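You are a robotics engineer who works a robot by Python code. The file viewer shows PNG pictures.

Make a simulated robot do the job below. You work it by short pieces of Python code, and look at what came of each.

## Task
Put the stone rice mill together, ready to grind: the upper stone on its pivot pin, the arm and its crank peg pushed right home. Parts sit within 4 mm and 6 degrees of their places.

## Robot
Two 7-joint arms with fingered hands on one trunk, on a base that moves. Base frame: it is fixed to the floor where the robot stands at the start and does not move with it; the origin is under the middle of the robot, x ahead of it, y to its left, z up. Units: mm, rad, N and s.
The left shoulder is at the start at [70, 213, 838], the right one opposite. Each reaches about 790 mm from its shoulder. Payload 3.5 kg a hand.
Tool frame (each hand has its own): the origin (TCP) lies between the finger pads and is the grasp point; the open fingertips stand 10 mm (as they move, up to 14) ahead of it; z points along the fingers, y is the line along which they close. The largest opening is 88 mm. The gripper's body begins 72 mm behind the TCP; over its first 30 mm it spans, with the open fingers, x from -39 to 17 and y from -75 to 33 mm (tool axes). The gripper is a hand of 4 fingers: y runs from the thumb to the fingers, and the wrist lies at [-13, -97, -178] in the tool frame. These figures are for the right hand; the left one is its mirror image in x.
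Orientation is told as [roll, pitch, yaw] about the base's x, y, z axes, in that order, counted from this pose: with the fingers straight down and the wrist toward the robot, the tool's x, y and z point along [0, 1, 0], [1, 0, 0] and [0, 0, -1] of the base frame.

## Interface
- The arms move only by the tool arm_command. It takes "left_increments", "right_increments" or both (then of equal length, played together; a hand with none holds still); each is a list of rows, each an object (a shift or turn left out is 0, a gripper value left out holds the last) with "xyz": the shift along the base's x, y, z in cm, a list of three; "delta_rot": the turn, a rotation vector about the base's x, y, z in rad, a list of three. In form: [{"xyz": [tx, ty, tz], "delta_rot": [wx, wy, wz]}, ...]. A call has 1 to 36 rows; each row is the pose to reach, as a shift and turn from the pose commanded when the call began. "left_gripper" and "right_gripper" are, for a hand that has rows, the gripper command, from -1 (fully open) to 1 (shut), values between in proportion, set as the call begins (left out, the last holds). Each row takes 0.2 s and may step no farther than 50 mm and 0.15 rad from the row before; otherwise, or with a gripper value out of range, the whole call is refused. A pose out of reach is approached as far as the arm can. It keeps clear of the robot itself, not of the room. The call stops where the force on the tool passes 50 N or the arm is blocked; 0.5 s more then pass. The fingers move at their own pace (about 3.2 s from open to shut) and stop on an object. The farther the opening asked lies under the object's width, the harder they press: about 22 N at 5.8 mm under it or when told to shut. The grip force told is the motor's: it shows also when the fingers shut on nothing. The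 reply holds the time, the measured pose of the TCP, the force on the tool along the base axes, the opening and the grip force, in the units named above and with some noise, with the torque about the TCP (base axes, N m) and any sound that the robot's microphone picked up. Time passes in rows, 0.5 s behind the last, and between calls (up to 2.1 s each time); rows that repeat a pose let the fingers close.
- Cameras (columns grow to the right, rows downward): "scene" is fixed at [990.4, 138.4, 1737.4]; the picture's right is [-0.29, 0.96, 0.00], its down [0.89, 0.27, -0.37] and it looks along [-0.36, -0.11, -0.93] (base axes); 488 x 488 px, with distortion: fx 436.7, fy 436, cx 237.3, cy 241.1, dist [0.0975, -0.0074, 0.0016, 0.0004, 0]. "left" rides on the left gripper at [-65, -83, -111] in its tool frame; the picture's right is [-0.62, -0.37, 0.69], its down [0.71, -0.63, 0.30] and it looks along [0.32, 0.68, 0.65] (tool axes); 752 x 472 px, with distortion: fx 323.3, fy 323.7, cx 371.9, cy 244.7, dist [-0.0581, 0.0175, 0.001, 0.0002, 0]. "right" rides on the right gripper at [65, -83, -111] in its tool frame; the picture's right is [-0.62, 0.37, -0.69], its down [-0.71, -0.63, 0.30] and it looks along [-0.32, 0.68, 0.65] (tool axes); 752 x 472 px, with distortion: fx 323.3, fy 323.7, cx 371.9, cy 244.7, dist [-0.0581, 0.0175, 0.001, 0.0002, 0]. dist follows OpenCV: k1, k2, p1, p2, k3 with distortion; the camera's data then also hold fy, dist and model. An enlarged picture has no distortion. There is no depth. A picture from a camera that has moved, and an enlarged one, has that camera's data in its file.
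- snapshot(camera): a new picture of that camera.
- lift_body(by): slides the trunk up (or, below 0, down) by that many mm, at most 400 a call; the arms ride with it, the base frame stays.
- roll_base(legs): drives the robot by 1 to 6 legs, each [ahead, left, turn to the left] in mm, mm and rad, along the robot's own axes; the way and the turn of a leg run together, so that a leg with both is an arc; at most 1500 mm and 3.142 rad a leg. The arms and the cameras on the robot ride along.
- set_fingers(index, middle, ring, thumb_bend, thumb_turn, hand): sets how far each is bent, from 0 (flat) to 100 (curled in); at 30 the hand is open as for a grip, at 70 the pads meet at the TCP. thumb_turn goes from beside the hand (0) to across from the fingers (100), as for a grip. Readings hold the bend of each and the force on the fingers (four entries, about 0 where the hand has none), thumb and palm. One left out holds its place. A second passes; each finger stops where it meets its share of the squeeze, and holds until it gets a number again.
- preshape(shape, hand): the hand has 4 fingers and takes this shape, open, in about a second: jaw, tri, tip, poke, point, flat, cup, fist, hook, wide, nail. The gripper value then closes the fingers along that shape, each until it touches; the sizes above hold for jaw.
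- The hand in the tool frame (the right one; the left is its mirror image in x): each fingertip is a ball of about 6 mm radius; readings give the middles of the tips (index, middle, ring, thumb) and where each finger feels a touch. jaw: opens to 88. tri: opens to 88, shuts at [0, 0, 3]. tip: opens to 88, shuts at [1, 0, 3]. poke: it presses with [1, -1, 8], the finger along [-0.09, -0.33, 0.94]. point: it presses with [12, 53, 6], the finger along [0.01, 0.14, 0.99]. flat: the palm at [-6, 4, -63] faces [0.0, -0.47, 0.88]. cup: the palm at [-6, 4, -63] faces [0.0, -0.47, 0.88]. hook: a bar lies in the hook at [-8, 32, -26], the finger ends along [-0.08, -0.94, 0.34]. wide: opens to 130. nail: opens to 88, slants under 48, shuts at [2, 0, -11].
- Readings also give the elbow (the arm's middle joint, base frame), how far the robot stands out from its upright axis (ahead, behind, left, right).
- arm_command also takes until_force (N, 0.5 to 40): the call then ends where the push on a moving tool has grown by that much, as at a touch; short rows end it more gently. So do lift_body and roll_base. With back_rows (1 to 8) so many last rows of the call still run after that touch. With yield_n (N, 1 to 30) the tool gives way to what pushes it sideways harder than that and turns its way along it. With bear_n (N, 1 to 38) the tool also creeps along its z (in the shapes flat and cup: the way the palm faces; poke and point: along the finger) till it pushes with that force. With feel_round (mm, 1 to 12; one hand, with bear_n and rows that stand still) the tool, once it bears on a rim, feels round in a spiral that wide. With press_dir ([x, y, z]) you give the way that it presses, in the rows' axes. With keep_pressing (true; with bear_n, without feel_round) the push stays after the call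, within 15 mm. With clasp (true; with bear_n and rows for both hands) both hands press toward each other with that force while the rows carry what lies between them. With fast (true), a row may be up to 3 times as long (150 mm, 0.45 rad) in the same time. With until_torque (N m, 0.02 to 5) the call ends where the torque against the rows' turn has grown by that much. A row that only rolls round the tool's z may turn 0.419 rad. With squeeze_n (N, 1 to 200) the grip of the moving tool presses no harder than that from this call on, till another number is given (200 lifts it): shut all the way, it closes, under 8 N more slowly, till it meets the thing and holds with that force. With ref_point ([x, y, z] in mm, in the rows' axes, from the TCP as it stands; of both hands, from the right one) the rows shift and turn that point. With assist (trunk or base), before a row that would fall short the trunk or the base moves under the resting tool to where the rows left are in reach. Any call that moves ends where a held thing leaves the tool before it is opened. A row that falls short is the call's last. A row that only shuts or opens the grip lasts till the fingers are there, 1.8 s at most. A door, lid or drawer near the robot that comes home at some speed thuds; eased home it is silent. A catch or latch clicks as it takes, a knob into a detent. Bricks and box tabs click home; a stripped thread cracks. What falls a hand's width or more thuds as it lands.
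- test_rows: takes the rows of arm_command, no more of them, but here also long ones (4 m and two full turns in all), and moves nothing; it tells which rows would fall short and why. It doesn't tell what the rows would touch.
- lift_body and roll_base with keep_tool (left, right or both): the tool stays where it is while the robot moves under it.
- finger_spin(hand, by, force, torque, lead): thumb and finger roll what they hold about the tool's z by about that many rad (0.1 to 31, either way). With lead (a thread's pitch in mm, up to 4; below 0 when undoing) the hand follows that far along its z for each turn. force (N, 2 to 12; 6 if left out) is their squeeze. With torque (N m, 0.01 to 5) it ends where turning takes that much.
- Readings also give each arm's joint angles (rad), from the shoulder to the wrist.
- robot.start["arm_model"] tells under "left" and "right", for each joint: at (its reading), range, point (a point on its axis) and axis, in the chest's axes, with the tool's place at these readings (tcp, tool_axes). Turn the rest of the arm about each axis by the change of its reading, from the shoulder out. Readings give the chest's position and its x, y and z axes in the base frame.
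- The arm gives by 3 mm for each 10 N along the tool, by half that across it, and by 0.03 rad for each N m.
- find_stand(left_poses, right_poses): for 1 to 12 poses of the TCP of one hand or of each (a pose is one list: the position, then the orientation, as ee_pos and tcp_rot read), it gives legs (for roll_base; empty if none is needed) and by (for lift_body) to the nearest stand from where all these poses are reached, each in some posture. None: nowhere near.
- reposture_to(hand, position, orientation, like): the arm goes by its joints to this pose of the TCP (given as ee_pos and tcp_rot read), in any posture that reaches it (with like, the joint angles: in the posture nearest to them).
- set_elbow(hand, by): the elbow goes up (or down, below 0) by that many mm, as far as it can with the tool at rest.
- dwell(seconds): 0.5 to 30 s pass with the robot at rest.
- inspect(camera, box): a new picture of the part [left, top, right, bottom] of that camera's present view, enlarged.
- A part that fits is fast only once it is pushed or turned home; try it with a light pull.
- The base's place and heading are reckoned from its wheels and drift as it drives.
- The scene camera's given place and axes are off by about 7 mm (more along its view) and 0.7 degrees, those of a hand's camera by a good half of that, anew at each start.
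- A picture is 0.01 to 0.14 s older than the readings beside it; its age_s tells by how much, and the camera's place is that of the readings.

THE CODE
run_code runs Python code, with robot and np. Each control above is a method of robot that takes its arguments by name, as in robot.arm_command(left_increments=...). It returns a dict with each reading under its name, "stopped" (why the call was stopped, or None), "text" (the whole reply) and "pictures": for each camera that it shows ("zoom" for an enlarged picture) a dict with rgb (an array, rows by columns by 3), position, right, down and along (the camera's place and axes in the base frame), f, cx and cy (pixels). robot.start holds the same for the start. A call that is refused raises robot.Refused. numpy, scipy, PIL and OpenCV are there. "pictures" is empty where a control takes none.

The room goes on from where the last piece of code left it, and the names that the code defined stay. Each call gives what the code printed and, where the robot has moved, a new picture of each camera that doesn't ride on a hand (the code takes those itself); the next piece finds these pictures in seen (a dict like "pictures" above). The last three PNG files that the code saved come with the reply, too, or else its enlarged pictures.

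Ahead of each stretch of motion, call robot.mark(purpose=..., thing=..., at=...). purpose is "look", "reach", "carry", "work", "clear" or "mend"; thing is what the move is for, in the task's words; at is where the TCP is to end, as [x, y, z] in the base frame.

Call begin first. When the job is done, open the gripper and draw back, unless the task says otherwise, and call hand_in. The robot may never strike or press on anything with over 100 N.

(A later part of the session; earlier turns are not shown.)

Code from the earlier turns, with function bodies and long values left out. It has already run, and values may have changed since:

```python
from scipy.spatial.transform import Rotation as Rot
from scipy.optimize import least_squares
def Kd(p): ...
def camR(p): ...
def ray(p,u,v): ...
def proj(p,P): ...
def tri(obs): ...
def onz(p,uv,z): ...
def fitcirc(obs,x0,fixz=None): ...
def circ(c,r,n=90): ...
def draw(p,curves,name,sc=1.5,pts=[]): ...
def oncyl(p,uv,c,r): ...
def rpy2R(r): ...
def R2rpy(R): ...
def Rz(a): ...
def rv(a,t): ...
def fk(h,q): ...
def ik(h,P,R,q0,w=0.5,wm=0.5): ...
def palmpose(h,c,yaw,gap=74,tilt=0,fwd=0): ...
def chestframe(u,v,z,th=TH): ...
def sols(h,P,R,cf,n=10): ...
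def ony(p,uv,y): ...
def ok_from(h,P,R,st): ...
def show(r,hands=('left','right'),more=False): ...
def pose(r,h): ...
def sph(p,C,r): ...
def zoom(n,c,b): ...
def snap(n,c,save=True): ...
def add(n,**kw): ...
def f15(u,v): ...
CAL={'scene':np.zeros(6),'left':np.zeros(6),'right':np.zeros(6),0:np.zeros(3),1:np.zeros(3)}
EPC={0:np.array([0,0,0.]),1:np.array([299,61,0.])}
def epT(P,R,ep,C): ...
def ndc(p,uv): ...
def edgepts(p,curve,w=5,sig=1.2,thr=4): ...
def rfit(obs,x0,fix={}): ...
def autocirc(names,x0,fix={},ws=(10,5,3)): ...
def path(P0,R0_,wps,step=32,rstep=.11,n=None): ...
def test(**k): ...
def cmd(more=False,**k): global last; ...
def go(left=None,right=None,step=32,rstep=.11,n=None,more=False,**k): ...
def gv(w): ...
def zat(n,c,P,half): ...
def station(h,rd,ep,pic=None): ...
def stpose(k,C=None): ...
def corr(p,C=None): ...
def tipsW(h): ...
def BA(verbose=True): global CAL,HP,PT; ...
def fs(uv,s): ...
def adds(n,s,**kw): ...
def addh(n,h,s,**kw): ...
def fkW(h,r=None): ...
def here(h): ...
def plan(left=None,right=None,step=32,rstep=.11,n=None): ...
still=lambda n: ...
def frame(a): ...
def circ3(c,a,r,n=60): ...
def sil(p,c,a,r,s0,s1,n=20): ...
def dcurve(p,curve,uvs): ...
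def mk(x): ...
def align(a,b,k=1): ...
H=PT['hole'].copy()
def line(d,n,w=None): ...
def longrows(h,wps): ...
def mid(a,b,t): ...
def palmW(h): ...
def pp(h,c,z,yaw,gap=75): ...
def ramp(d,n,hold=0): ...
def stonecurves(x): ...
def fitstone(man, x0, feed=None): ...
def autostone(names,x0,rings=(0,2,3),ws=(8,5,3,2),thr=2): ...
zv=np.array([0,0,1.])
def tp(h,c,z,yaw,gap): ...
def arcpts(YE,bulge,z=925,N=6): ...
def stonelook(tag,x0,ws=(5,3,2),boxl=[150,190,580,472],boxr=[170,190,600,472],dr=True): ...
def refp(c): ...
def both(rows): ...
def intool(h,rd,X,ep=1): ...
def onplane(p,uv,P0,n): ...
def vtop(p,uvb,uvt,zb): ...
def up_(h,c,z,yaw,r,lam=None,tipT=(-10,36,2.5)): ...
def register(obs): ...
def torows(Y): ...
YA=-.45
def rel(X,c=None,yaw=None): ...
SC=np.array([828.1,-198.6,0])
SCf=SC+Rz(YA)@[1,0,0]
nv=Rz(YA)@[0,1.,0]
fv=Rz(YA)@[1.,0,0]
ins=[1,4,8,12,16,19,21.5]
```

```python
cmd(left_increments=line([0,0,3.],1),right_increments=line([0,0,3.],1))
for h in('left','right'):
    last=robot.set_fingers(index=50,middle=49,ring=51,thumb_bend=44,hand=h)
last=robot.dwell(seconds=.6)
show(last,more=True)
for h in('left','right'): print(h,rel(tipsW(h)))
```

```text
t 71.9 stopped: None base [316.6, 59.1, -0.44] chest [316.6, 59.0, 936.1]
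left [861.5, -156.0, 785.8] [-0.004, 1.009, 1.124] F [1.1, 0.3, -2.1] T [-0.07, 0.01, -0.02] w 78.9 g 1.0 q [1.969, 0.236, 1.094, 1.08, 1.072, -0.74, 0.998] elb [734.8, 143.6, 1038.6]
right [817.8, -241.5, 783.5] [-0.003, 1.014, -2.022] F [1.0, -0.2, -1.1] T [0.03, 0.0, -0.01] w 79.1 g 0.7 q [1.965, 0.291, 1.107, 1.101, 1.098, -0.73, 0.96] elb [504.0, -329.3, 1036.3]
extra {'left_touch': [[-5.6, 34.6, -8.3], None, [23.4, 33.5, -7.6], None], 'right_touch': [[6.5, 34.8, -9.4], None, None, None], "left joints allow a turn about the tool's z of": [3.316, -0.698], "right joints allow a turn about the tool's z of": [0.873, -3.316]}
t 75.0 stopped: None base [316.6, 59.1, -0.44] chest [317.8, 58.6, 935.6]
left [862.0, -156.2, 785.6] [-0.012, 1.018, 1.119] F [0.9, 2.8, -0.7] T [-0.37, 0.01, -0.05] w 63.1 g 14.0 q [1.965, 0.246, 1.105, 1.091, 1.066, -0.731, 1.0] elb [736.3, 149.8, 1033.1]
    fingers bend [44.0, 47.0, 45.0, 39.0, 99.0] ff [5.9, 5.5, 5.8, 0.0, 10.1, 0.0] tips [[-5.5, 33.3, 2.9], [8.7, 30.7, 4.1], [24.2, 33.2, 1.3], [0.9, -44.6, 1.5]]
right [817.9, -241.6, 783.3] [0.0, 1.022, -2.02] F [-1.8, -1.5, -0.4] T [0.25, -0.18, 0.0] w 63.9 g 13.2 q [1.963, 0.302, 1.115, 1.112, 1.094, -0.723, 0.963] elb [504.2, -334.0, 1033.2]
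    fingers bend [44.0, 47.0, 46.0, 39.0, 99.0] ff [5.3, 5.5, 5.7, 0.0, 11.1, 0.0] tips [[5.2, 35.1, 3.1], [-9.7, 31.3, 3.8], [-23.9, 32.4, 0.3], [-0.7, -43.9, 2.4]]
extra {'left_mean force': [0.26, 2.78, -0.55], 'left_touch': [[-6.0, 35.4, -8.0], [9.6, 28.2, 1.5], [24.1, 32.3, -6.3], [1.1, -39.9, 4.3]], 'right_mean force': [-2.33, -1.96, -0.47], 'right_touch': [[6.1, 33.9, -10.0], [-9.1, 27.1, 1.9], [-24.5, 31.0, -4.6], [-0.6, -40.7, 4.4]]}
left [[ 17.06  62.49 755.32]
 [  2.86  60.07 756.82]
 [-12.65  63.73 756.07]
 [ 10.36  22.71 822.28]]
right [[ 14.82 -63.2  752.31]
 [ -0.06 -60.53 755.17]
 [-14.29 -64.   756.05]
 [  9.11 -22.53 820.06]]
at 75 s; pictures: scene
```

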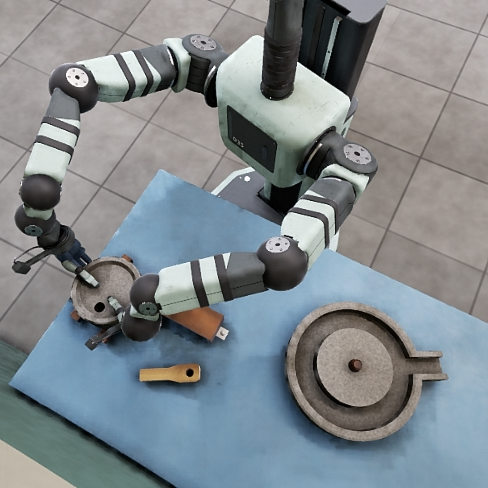

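```python
robot.mark(purpose='carry',thing='upper stone',at=[813,388,836])
zs=[2,6,11,17,23,29,33,35,35];pre=[0,.5,1,1.5,2,2.5,3,3,3]
cmd(left_increments=torows([np.r_[-nv*p_+zv*z,0,0,0] for z,p_ in zip(zs,pre)]),right_increments=torows([np.r_[nv*p_+zv*z,0,0,0] for z,p_ in zip(zs,pre)]),more=True)
for h in('left','right'): print(h,rel(tipsW(h)))
zc=(here('left')[0][2]+here('right')[0][2])/2
x24=stonelook('24',[828.1,-198.6,826.5+zc-785.5,0,0],ws=(12,6,3,2),boxl=[260,150,640,472],boxr=[110,150,490,472])
```

```text
t 77.1 stopped: None base [316.6, 59.1, -0.44] chest [320.0, 58.6, 935.6]
left [861.8, -157.5, 819.0] [-0.005, 1.018, 1.128] F [1.1, 5.1, -12.5] T [-0.43, 0.04, -0.02] w 63.2 g 15.9 q [2.035, 0.218, 1.086, 1.051, 1.11, -0.812, 0.99] elb [728.7, 145.3, 1054.5]
    fingers bend [43.0, 45.0, 44.0, 41.0, 99.0] ff [8.2, 6.8, 7.6, 0.0, 9.0, 0.0] tips [[-5.3, 37.7, 2.7], [8.8, 32.6, 3.6], [23.6, 34.1, 0.4], [-0.1, -42.4, 2.2]]
right [822.2, -241.6, 817.0] [-0.001, 1.022, -2.023] F [-3.4, -5.6, -11.7] T [0.37, -0.32, -0.01] w 64.6 g 16.9 q [2.032, 0.271, 1.094, 1.065, 1.136, -0.803, 0.948] elb [502.6, -324.3, 1052.1]
    fingers bend [42.0, 46.0, 44.0, 39.0, 99.0] ff [8.0, 7.4, 7.8, 0.0, 10.3, 0.0] tips [[5.9, 37.2, 3.4], [-8.9, 33.2, 3.6], [-23.0, 35.7, 0.4], [-1.8, -42.7, 2.4]]
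extra {'left_touch': [[-6.5, 37.0, -7.9], [8.6, 29.7, 2.4], [24.5, 34.3, -6.0], [0.1, -37.6, 3.4]], 'right_touch': [[5.5, 36.9, -9.1], [-9.3, 30.1, 1.9], [-23.5, 34.9, -6.3], [-1.0, -38.4, 3.7]], "left joints allow a turn about the tool's z of": [3.316, -0.698], "right joints allow a turn about the tool's z of": [0.698, -3.316]}
left [[ 17.96  64.14 785.55]
 [  3.87  60.6  789.36]
 [-10.96  64.01 789.71]
 [ 12.78  22.47 853.96]]
right [[ 18.52 -63.16 784.03]
 [  3.74 -60.77 787.35]
 [-10.39 -64.68 786.89]
 [ 11.22 -22.32 852.75]]
stone [ 829.22 -200.8   856.47] [-0.57  0.06] 0.22 351
at 77 s; pictures: scene, a.png, b.png, c.png
```

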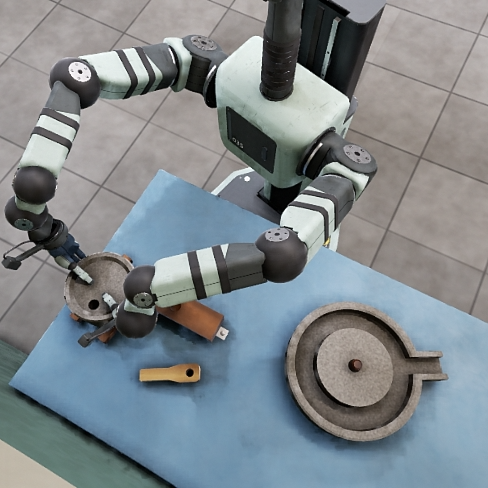

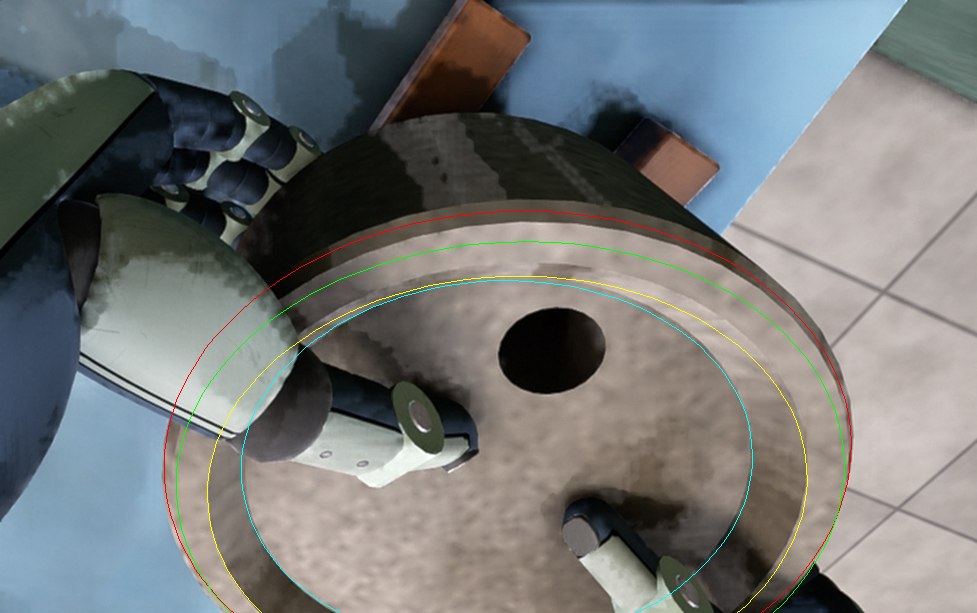

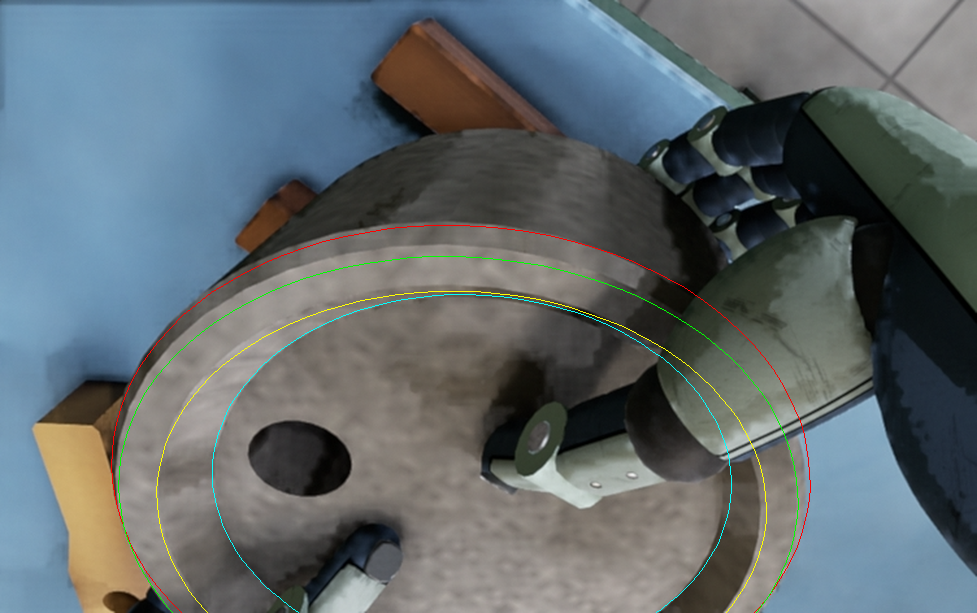

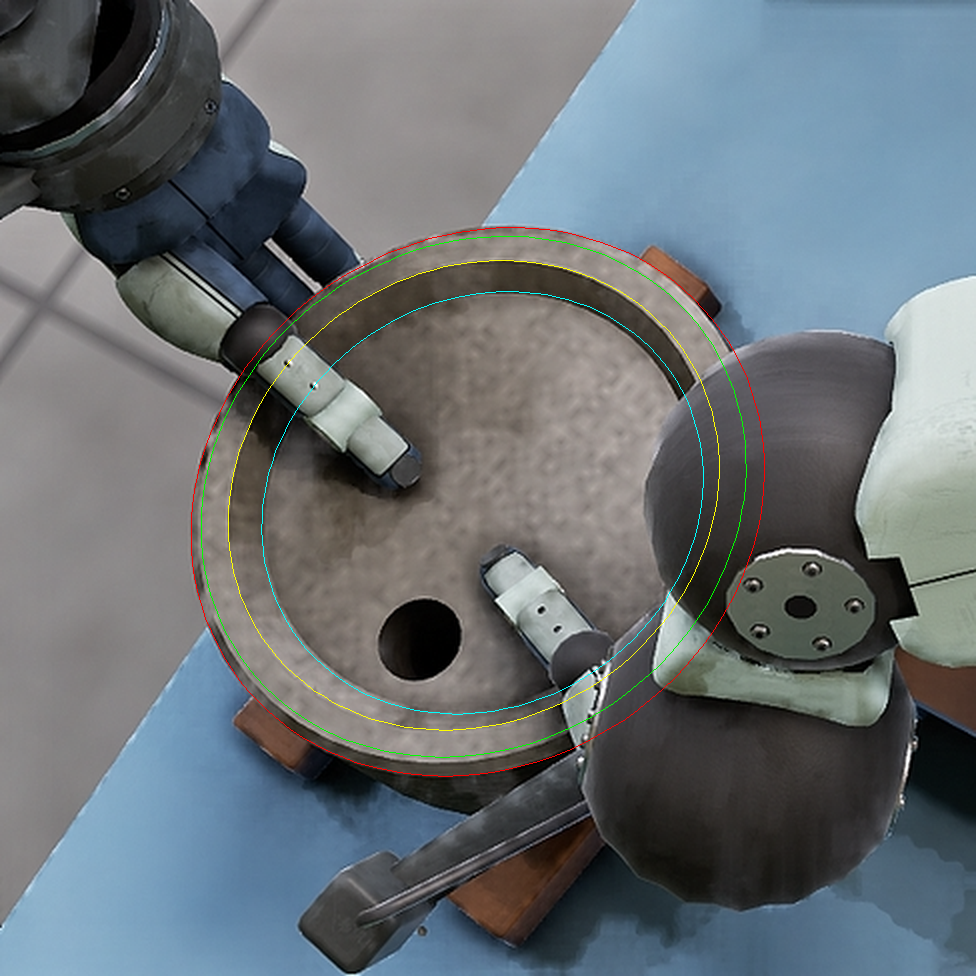

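```python
last=robot.lift_body(by=100);show(last,more=True)
okk=last['stopped'] is None and last['left_wrist_force'][2]+last['right_wrist_force'][2]<-20 and min(tipsW('left')[:,2].min(),tipsW('right')[:,2].min())>878
print(okk)
if okk:
    last=robot.roll_base(legs=[[0,0,.965]]);show(last,more=True)
    EP=3;EPC[3]=np.array(list(last['robot x, y, heading'][:2])+[0.]);CAL[3]=CAL[2].copy()
    snap('left25','left');snap('right25','right');zoom('s25','scene',[270,280,460,470]);draw(corr('s25'),[],'c.png',2)
```

```text
t 78.9 stopped: None base [316.6, 59.1, -0.44] chest [320.1, 58.0, 1035.2]
left [862.3, -159.6, 919.4] [-0.005, 1.017, 1.129] F [3.1, 5.1, -12.8] T [-0.44, 0.09, 0.0] w 63.2 g 15.9 q [2.028, 0.218, 1.103, 1.042, 1.131, -0.801, 0.976] elb [727.4, 143.7, 1153.2]
    fingers bend [43.0, 45.0, 44.0, 41.0, 99.0] ff [8.2, 6.8, 7.6, 0.0, 8.9, 0.0] tips [[-5.3, 37.7, 2.7], [8.8, 32.6, 3.6], [23.6, 34.1, 0.4], [-0.1, -42.4, 2.2]]
right [822.9, -243.0, 916.9] [-0.003, 1.022, -2.025] F [-2.1, -4.8, -11.9] T [0.36, -0.29, -0.01] w 64.6 g 16.9 q [2.025, 0.269, 1.11, 1.054, 1.157, -0.796, 0.93] elb [506.8, -322.2, 1151.2]
    fingers bend [42.0, 46.0, 44.0, 40.0, 99.0] ff [7.9, 7.5, 8.0, 0.0, 10.2, 0.1] tips [[5.9, 37.2, 3.4], [-8.9, 33.2, 3.6], [-23.0, 35.7, 0.4], [-1.8, -42.7, 2.4]]
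extra {'left_touch': [[-6.5, 36.7, -8.4], [9.1, 29.6, 2.5], [25.1, 34.3, -5.8], [0.3, -37.9, 3.8]], 'right_touch': [[5.5, 36.2, -10.0], [-9.6, 30.1, 1.8], [-24.0, 33.5, -6.0], [-0.9, -38.5, 4.0]]}
True
t 81.9 stopped: None base [312.8, 58.1, 0.488] chest [320.8, 64.2, 1035.4]
left [817.6, 368.8, 918.5] [0.0, 1.019, 2.057] F [-2.5, 5.4, -13.1] T [-0.29, -0.34, 0.0] w 63.6 g 15.5 q [2.03, 0.213, 1.096, 1.035, 1.131, -0.813, 0.967] elb [493.7, 438.7, 1154.1]
    fingers bend [42.0, 45.0, 44.0, 41.0, 99.0] ff [8.1, 6.8, 7.8, 0.0, 8.8, 0.0] tips [[-5.3, 37.7, 2.7], [8.8, 32.6, 3.6], [23.6, 34.1, 0.4], [0.4, -40.8, 1.9]]
right [860.7, 286.7, 917.7] [-0.003, 1.025, -1.095] F [2.9, -5.2, -12.9] T [0.45, 0.15, -0.02] w 64.7 g 16.9 q [2.026, 0.274, 1.114, 1.061, 1.159, -0.791, 0.935] elb [734.7, -16.0, 1151.7]
    fingers bend [42.0, 46.0, 44.0, 40.0, 99.0] ff [8.0, 7.5, 7.9, 0.0, 10.1, 0.1] tips [[5.9, 37.2, 3.4], [-8.9, 33.2, 3.6], [-23.0, 35.7, 0.4], [0.3, -42.3, 1.4]]
extra {'left_touch': [[-6.0, 37.0, -9.5], [9.0, 30.0, 2.3], [24.5, 33.7, -5.5], [-0.3, -38.6, 3.8]], 'right_touch': [[6.2, 37.4, -9.8], [-9.8, 29.2, 2.3], [-23.6, 33.8, -5.7], [-1.7, -38.2, 3.9]]}
at 82 s; pictures: scene, left25.png, right25.png, c.png
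```

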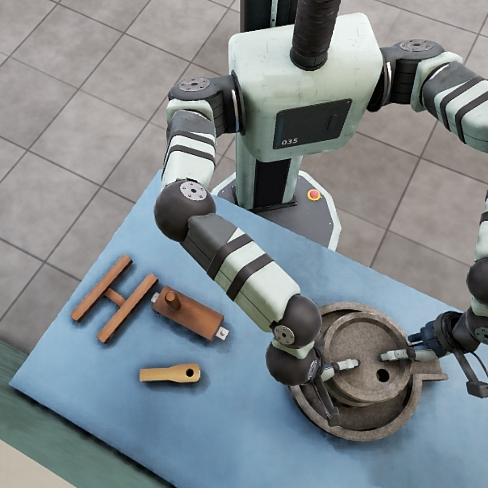

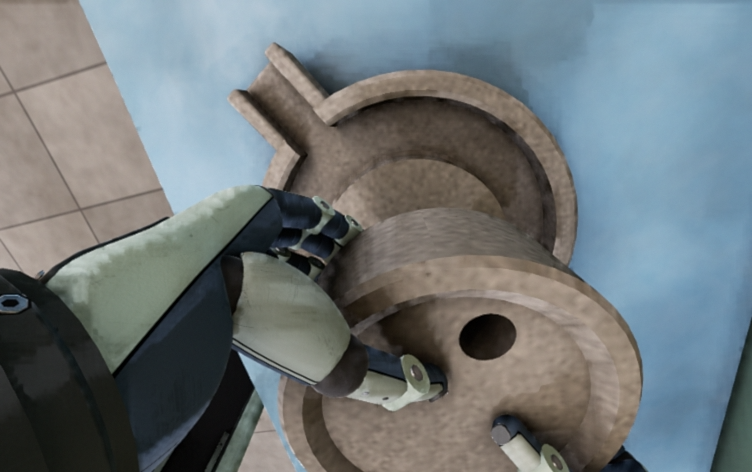

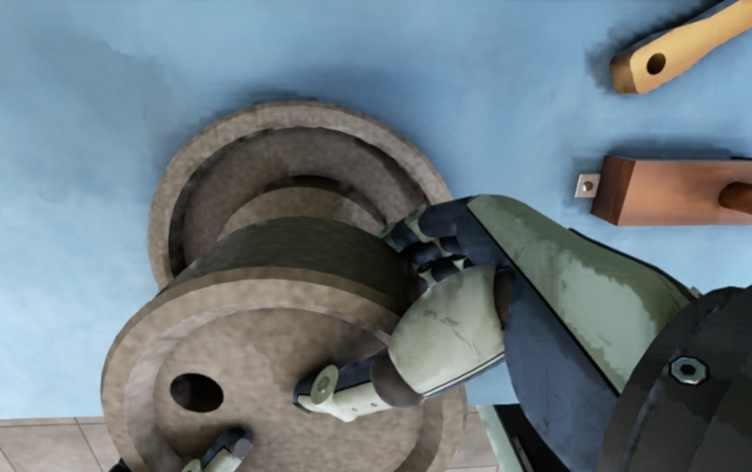

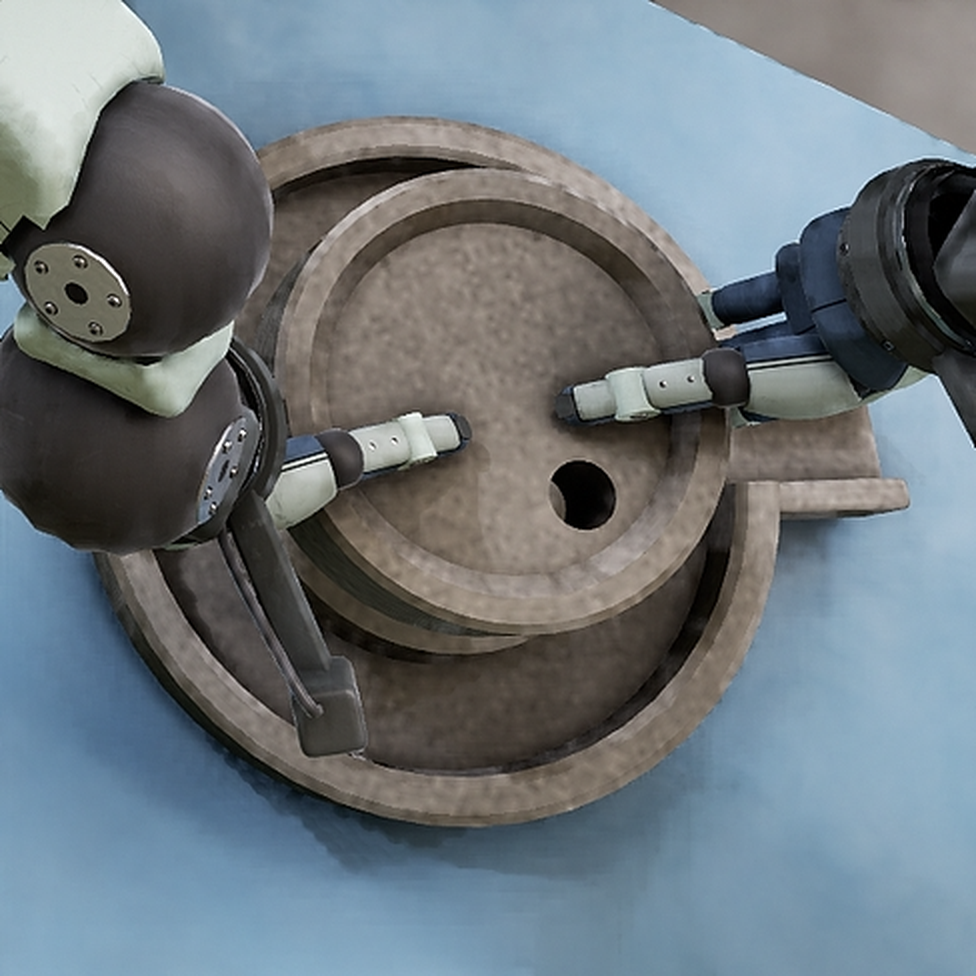

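```python
for nm,z0,r0 in[('r0',822,75),('r1',825.7,71),('r2',825.7,64),('r3',817.5,58)]:
    print(nm,autocirc(['l22','r22','l21','r21'],[828.1,-198.5,z0,r0],ws=(5,3,2)),autocirc(['l15','r15','s15'],[811,-219.2,z0,r0],ws=(5,3,2)))
for nm,z0,r0 in[('in',798.2,117.6),('out',798,133)]:
    print(nm,autocirc(['l1_tips','base','l6w','l4w','l1_base'],[828.3,337.6,z0,r0],ws=(5,3,2)))
zoom('l25','left',[220,35,660,472]);zoom('r25','right',[90,90,480,472]);zoom('r25b','right',[560,20,752,240])
register([('right25',PT['arm_hole'],(656,64)),('right25',PT['screwL'],(588,186)),('right25',PT['holder_c4'],(635,161)),('right25',PT['holder_c1'],(617,224))])
cs=[circ(H,75),circ([H[0],H[1],798.2],117.6)]
draw(corr('l25'),cs,'a.png',1.5);draw(corr('r25'),cs,'b.png',1.5);draw(corr('r25b'),[],'c.png',1.5,pts=[PT[k] for k in('arm_hole','screwL','holder_c4','holder_c1')])
```

```text
r0 (array([ 828.27, -198.67,  822.08,   75.09]), np.float64(0.16), 210) (array([ 810.92, -219.06,  823.07,   74.72]), np.float64(0.14), 185)
r1 (array([ 828.07, -198.9 ,  824.78,   71.78]), np.float64(0.22), 191) (array([ 811.01, -219.02,  825.34,   71.63]), np.float64(0.2), 212)
r2 (array([ 827.92, -198.89,  824.74,   63.72]), np.float64(0.21), 158) (array([ 810.97, -219.15,  825.2 ,   63.7 ]), np.float64(0.26), 209)
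r3 (array([ 828.08, -198.85,  817.54,   56.91]), np.float64(0.23), 219) (array([ 810.8 , -219.6 ,  817.66,   56.85]), np.float64(0.17), 187)
in (array([828.33, 337.61, 798.29, 117.57]), np.float64(0.17), 313)
out (array([828.4 , 337.4 , 798.64, 134.54]), np.float64(0.18), 281)
drift [-1.4   0.37] 0.0009 stops [[-0.02  0.01  0.41]] res [-0.4 -0.6  0.3  0.3  1.  -0.7 -0.9  1.9]
at 82 s; pictures: a.png, b.png, c.png
```

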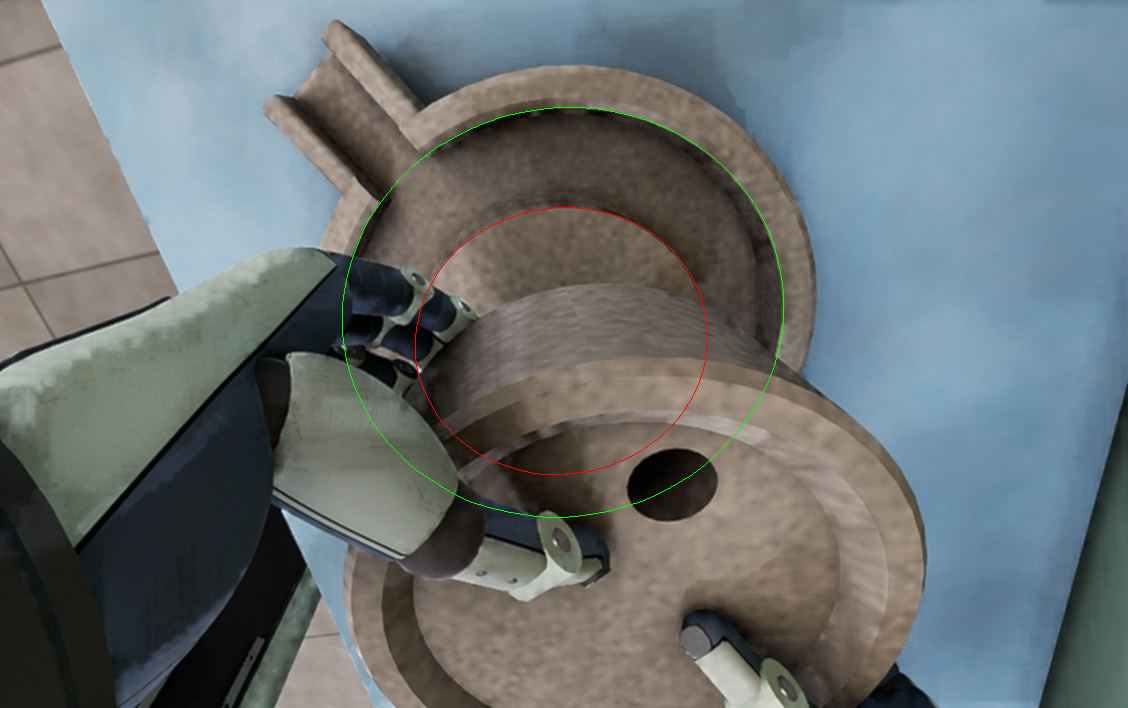

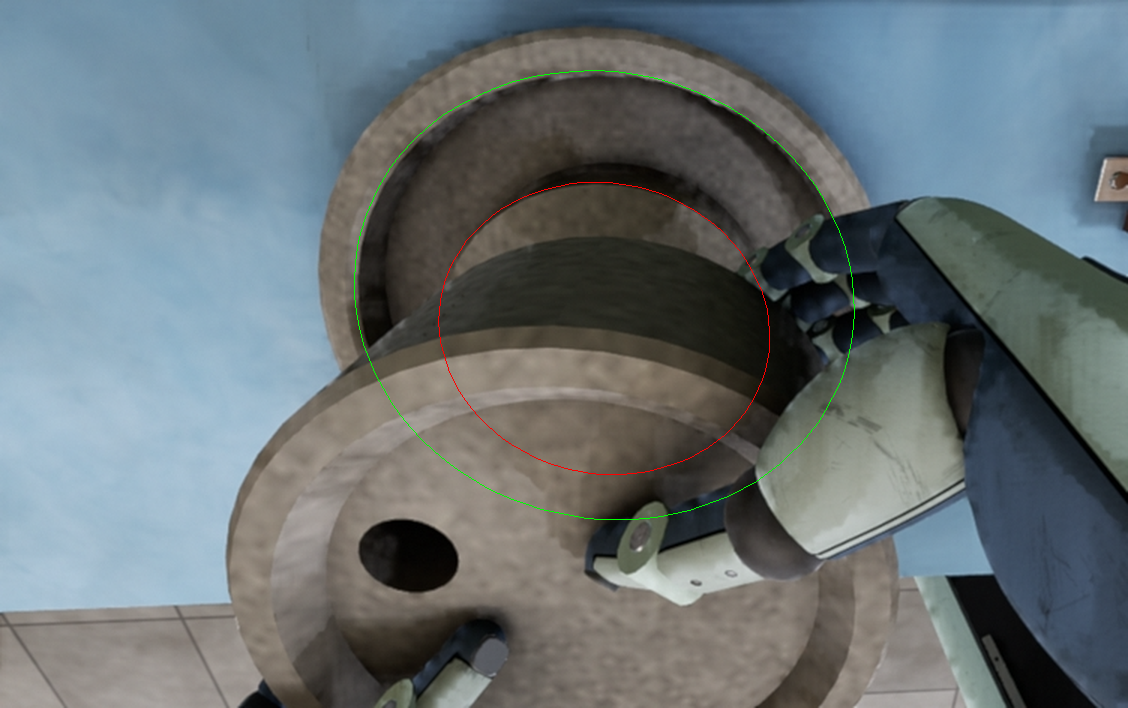

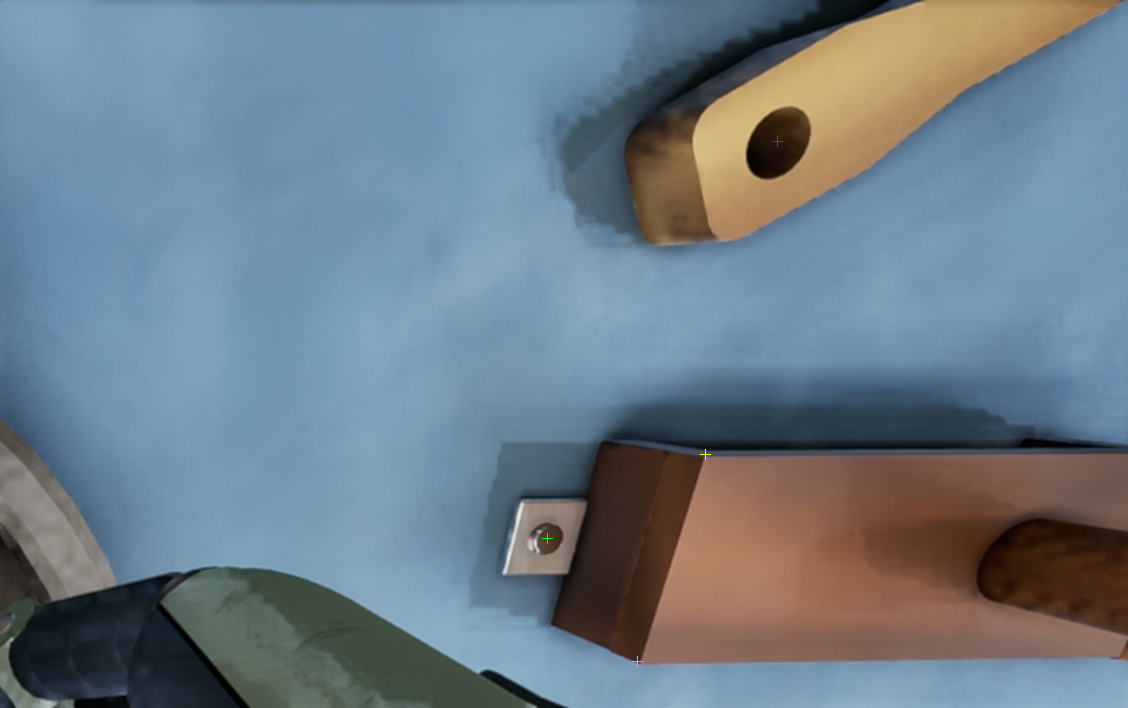

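```python
RG=[(-3,75),(0,71.9),(0,63.7),(-7.6,56.9),(-61.8,75)]
def stonecurves(x):
    a=np.array([x[3],x[4],1.]);a/=np.linalg.norm(a);c=np.array(x[:3])
    return [circ3(c+dz*a,a,r,160) for dz,r in RG],a
def fitstone(man,x0):
    rs=[]
    for n,k,uvs in man:
        if len(uvs): p=corr(n);rs.append((p['position'],np.array([ray(p,*uv)[1] for uv in uvs]),RG[k]))
    def res(x):
        a=np.array([x[3],x[4],1.]);a/=np.linalg.norm(a);o_=[]
        for o,d,(dz,r) in rs:
            c=x[:3]+dz*a;X=o+d*(((c-o)@a)/(d@a))[:,None];rad=X-c;L=np.linalg.norm(rad,axis=1);rad/=L[:,None]
            tg=np.cross(a,rad);nn=np.cross(d,tg);nn/=np.linalg.norm(nn,axis=1)[:,None]
            o_.append((L-r)*np.abs((nn*rad).sum(1)))
        return np.concatenate(o_)
    s=least_squares(res,x0,loss='cauchy',f_scale=.3,x_scale=[1,1,1,.01,.01]);return s.x,np.median(abs(s.fun)),len(s.fun)
def millfit(n):
    p=corr(n);c=H[:2].copy()
    for w in(5,3,2):
        D=[]
        for z,r in[(811.0,75),(798.3,117.6),(798.6,134.5)]:
            D+=[(onz(p,uv,z)[:2],r) for uv in edgepts(p,circ([*c,z],r,160),w,thr=3)]
        X=np.array([d[0] for d in D]);rr=np.array([d[1] for d in D])
        c=least_squares(lambda c:np.linalg.norm(X-c,axis=1)-rr,c,loss='cauchy',f_scale=.3).x
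    return c
YB=.48;fv=Rz(YB)@[1.,0,0];nv=Rz(YB)@[0,1.,0]
def guess(): return np.r_[(here('left')[0]+here('right')[0])/2-fv*11+zv*38,0,0]
x=guess();print(x)
x25,e,m=autostone(['l25','r25'],x,rings=(0,1,2,3,4),ws=(8,5,3,2));print(x25[:3],x25[3:]*57.3,e,m)
for n in('l25','r25'):
    x,e,m=autostone([n],x25,rings=(0,1,2,3,4),ws=(5,3,2));print(n,x[:3],x[3:]*57.3,round(e,2),'bottom',x[:3]-64.8*stonecurves(x)[1],'mill',millfit(n))
    draw(corr(n),stonecurves(x)[0],n+'.png',1.5)
print('scene',autocirc(['s25'],list(x25[:3])+[63.7],{2:x25[2]},ws=(4,2)),millfit('s25'))
```

```text
[827.72 323.34 956.47   0.     0.  ]
[829.67 323.79 956.55] [0.8  0.57] 0.21353150344775795 565
l25 [830.31 323.86 956.49] [1.52 0.16] 0.14 bottom [828.6  323.68 891.71] mill [827.48 338.24]
r25 [829.05 323.62 956.56] [1.25 0.15] 0.12 bottom [827.64 323.45 891.77] mill [827.41 336.87]
scene (array([830.26, 323.88, 956.55,  63.89]), np.float64(0.18), 90) [828.18 337.43]
at 82 s; pictures: l25.png, r25.png
```

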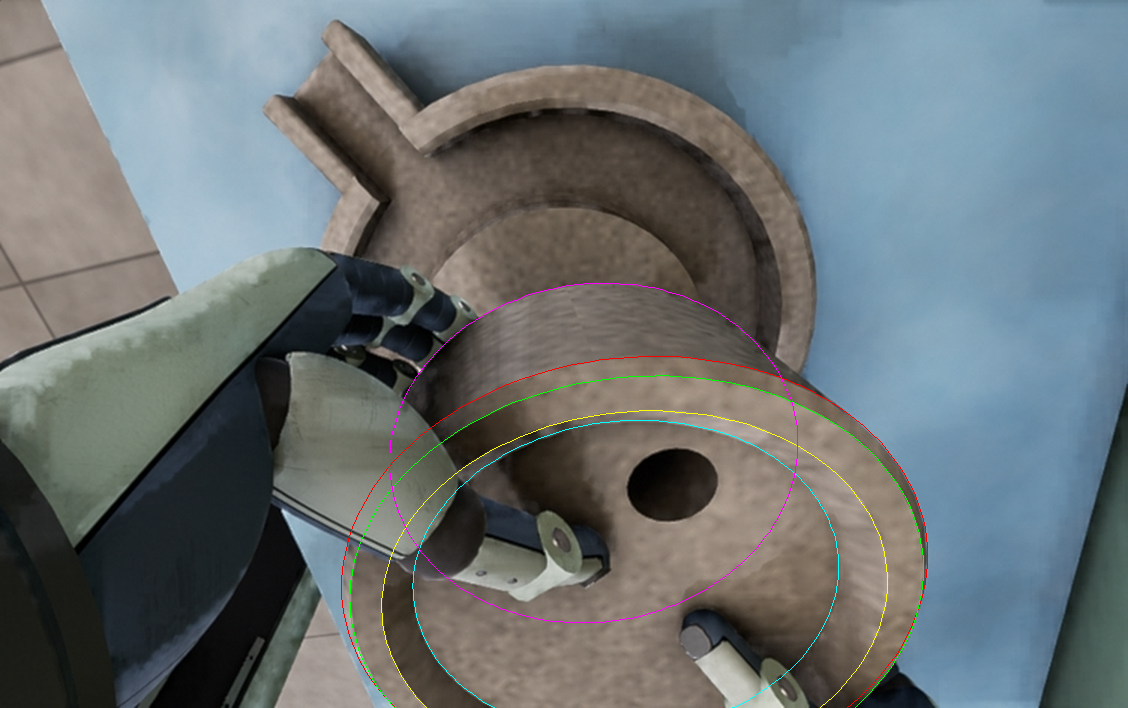

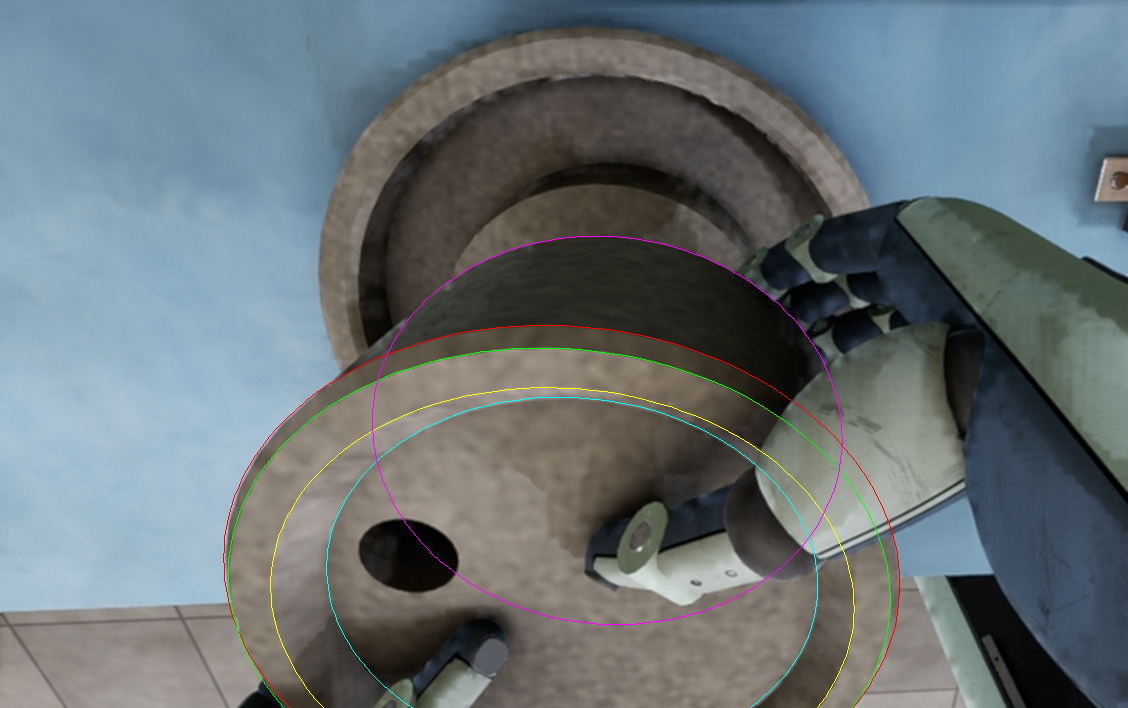

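```python
def rigid(c,steps):
    o={}
    for h in('left','right'):
        P=here(h)[0];o[h+'_increments']=torows([np.r_[np.array(d)+Rot.from_rotvec(w).apply(P-c)-(P-c),w] for d,w in steps])
    return o
B=np.array([828.2,323.6,891.7]);w=np.array([.004,-.021,0])
fr=[(.12,3),(.35,9),(.6,18),(.82,28),(.95,38),(1,46),(1,50),(1,51.5)]
cmd(**rigid(B,[(np.array([-.6*a,13.9*a,-z]),w*a) for a,z in fr]))
def offs(tag,x0=None):
    zoom('l'+tag,'left',[200,10,660,472]);zoom('r'+tag,'right',[85,30,500,472]);zoom('s'+tag,'scene',[280,290,440,450])
    x0,e,m=autostone(['l'+tag,'r'+tag],guess() if x0 is None else x0,rings=(0,1,2,3,4),ws=(10,5,3,2));print(x0[:3],x0[3:]*57.3,round(e,2))
    for n in('l'+tag,'r'+tag):
        x,e,m=autostone([n],x0,rings=(0,1,2,3,4),ws=(5,3,2));b=x[:3]-64.8*stonecurves(x)[1];mf=millfit(n);print(n,x[:3],x[3:]*57.3,round(e,2),'bottom',b,'mill',mf,'need',mf-b[:2])
        draw(corr(n),stonecurves(x)[0]+[circ([*mf,811],75),circ([*mf,798.3],117.6)],n[0]+'_.png',1.2)
    print('scene',autocirc(['s'+tag],list(x0[:3])+[63.7],{2:x0[2]},ws=(4,2)),millfit('s'+tag));return x0
x26=offs('26')
```

```text
t 83.9 stopped: None base [312.8, 58.1, 0.488] chest [320.6, 64.7, 1035.4]
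left [815.9, 382.9, 868.1] [-0.036, 1.028, 2.029] F [-3.6, 4.6, -13.4] T [-0.37, -0.35, 0.02] w 63.6 g 16.1 q [1.929, 0.286, 1.115, 1.105, 1.045, -0.688, 0.976] elb [490.3, 463.0, 1126.8]
right [859.0, 299.5, 867.3] [0.035, 1.012, -1.064] F [2.7, -4.9, -12.3] T [0.49, 0.17, -0.03] w 64.7 g 17.2 q [1.923, 0.272, 1.136, 1.098, 1.077, -0.665, 0.981] elb [745.9, -9.1, 1124.5]
extra {'left_touch': [[-6.8, 37.0, -8.6], [9.3, 30.2, 2.2], [25.0, 33.7, -6.2], [0.2, -38.1, 4.7]], 'right_touch': [[5.2, 37.3, -9.7], [-8.6, 30.1, 1.8], [-23.9, 34.0, -5.8], [0.4, -39.1, 3.3]], "left joints allow a turn about the tool's z of": [3.142, -0.698], "right joints allow a turn about the tool's z of": [0.698, -3.491]}
[827.63 338.44 906.54] [0.24 0.37] 0.17
l26 [827.64 338.5  906.63] [0.24 0.45] 0.14 bottom [827.37 337.99 841.84] mill [828.14 338.15] need [0.77 0.16]
r26 [826.87 338.09 905.23] [0.12 0.41] 0.14 bottom [826.74 337.62 840.43] mill [827.6 337.3] need [ 0.86 -0.32]
scene (array([828.08, 337.76, 906.54,  63.73]), np.float64(0.12), 91) [828.32 337.5 ]
at 84 s; pictures: scene, l_.png, r_.png
```

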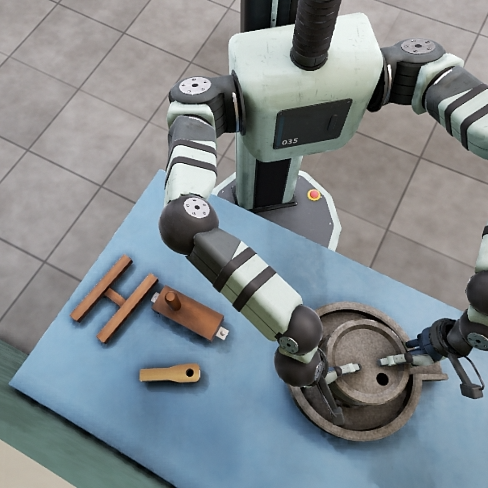

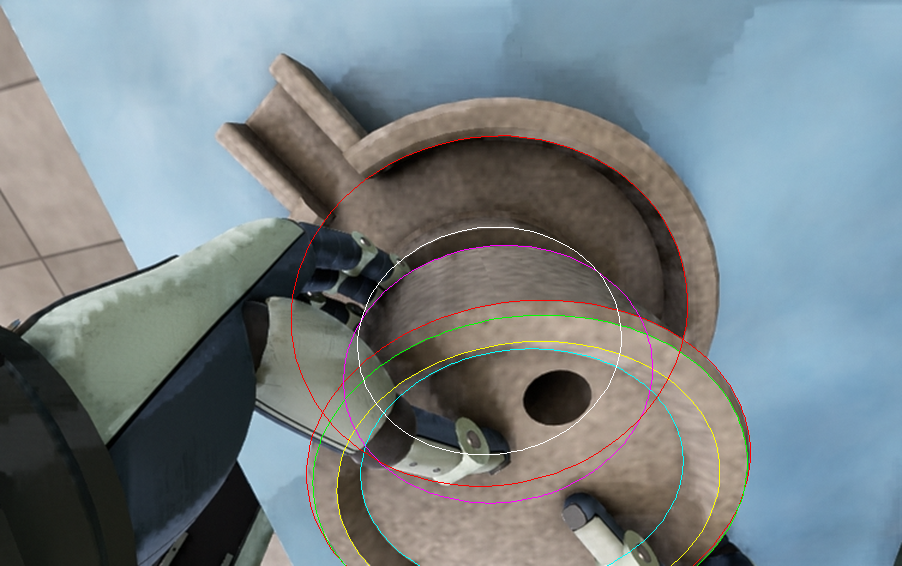

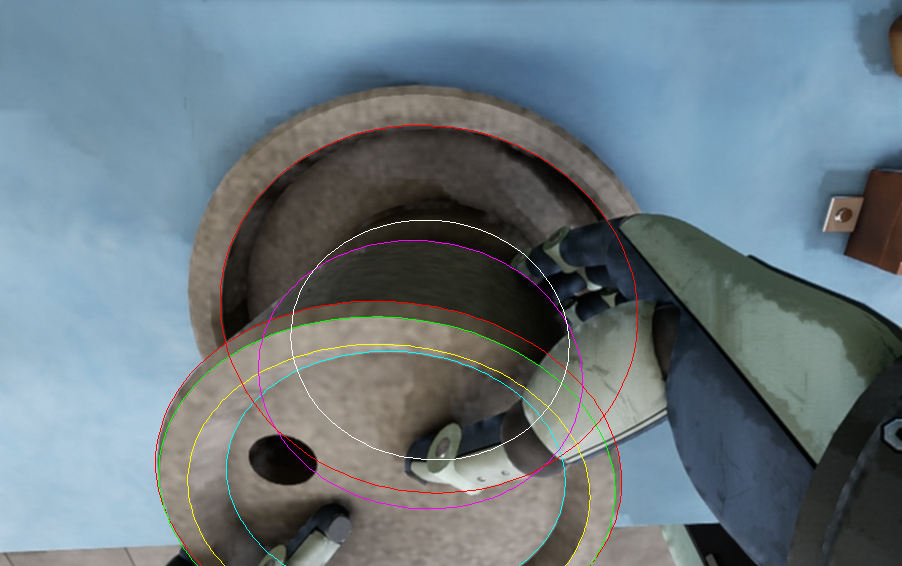

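```python
z0=np.zeros(3)
cmd(**rigid(B,[(np.array([.7,-.1,-z]),z0) for z in(2,5,8,11,14,16.5,18,18,18)]),more=True)
for h in('left','right'): print(h,rel(tipsW(h),H,YB))
x27=offs('27')
```

```text
t 85.7 stopped: None base [312.8, 58.1, 0.488] chest [319.6, 65.3, 1034.6]
left [814.4, 384.1, 850.7] [-0.037, 1.027, 2.027] F [-1.2, 2.5, -12.9] T [-0.36, -0.35, 0.0] w 63.6 g 16.0 q [1.894, 0.291, 1.114, 1.114, 1.019, -0.658, 0.979] elb [494.9, 467.5, 1117.0]
    fingers bend [42.0, 45.0, 44.0, 41.0, 99.0] ff [7.9, 7.5, 7.7, 0.0, 9.2, 0.1] tips [[-5.3, 37.7, 2.7], [8.8, 32.6, 3.6], [25.8, 34.3, 0.3], [-0.5, -40.5, 2.0]]
right [859.5, 302.0, 849.4] [0.034, 1.012, -1.064] F [2.8, -3.8, -12.8] T [0.49, 0.15, -0.03] w 64.7 g 17.0 q [1.888, 0.281, 1.134, 1.107, 1.049, -0.637, 0.984] elb [746.9, -10.8, 1116.5]
    fingers bend [42.0, 46.0, 44.0, 40.0, 99.0] ff [7.9, 7.6, 8.0, 0.1, 10.5, 0.0] tips [[5.0, 37.1, 3.6], [-8.9, 33.2, 3.6], [-23.0, 35.7, 0.4], [0.3, -42.3, 1.4]]
extra {'left_mean force': [-2.5, 3.65, -12.71], 'left_touch': [[-5.6, 36.5, -8.2], [8.4, 30.3, 1.8], [25.2, 34.4, -6.3], [-0.2, -38.2, 4.1]], 'right_mean force': [2.22, -3.25, -11.97], 'right_touch': [[5.5, 36.6, -9.3], [-8.9, 30.3, 1.7], [-24.4, 33.9, -6.0], [-0.3, -39.0, 3.6]], "left joints allow a turn about the tool's z of": [3.142, -0.698], "right joints allow a turn about the tool's z of": [0.698, -3.142]}
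left [[ 13.87  65.31 816.84]
 [ -0.27  61.76 820.48]
 [-17.3   65.29 820.41]
 [  8.22  25.43 884.05]]
right [[ 15.2  -61.66 816.8 ]
 [  1.24 -59.57 819.85]
 [-12.85 -63.59 819.17]
 [  9.28 -21.4  885.18]]
[827.06 338.5  888.11] [0.33 0.17] 0.17
l27 [826.87 338.63 888.52] [0.32 0.36] 0.14 bottom [826.51 338.23 823.72] mill [826.71 338.48] need [0.2  0.25]
r27 [827.14 338.59 887.79] [0.11 0.36] 0.15 bottom [827.01 338.18 822.99] mill [827.23 337.89] need [ 0.21 -0.29]
scene (array([828.54, 337.76, 888.11,  63.77]), np.float64(0.1), 93) [828.28 337.53]
at 86 s; pictures: scene, l_.png, r_.png
```

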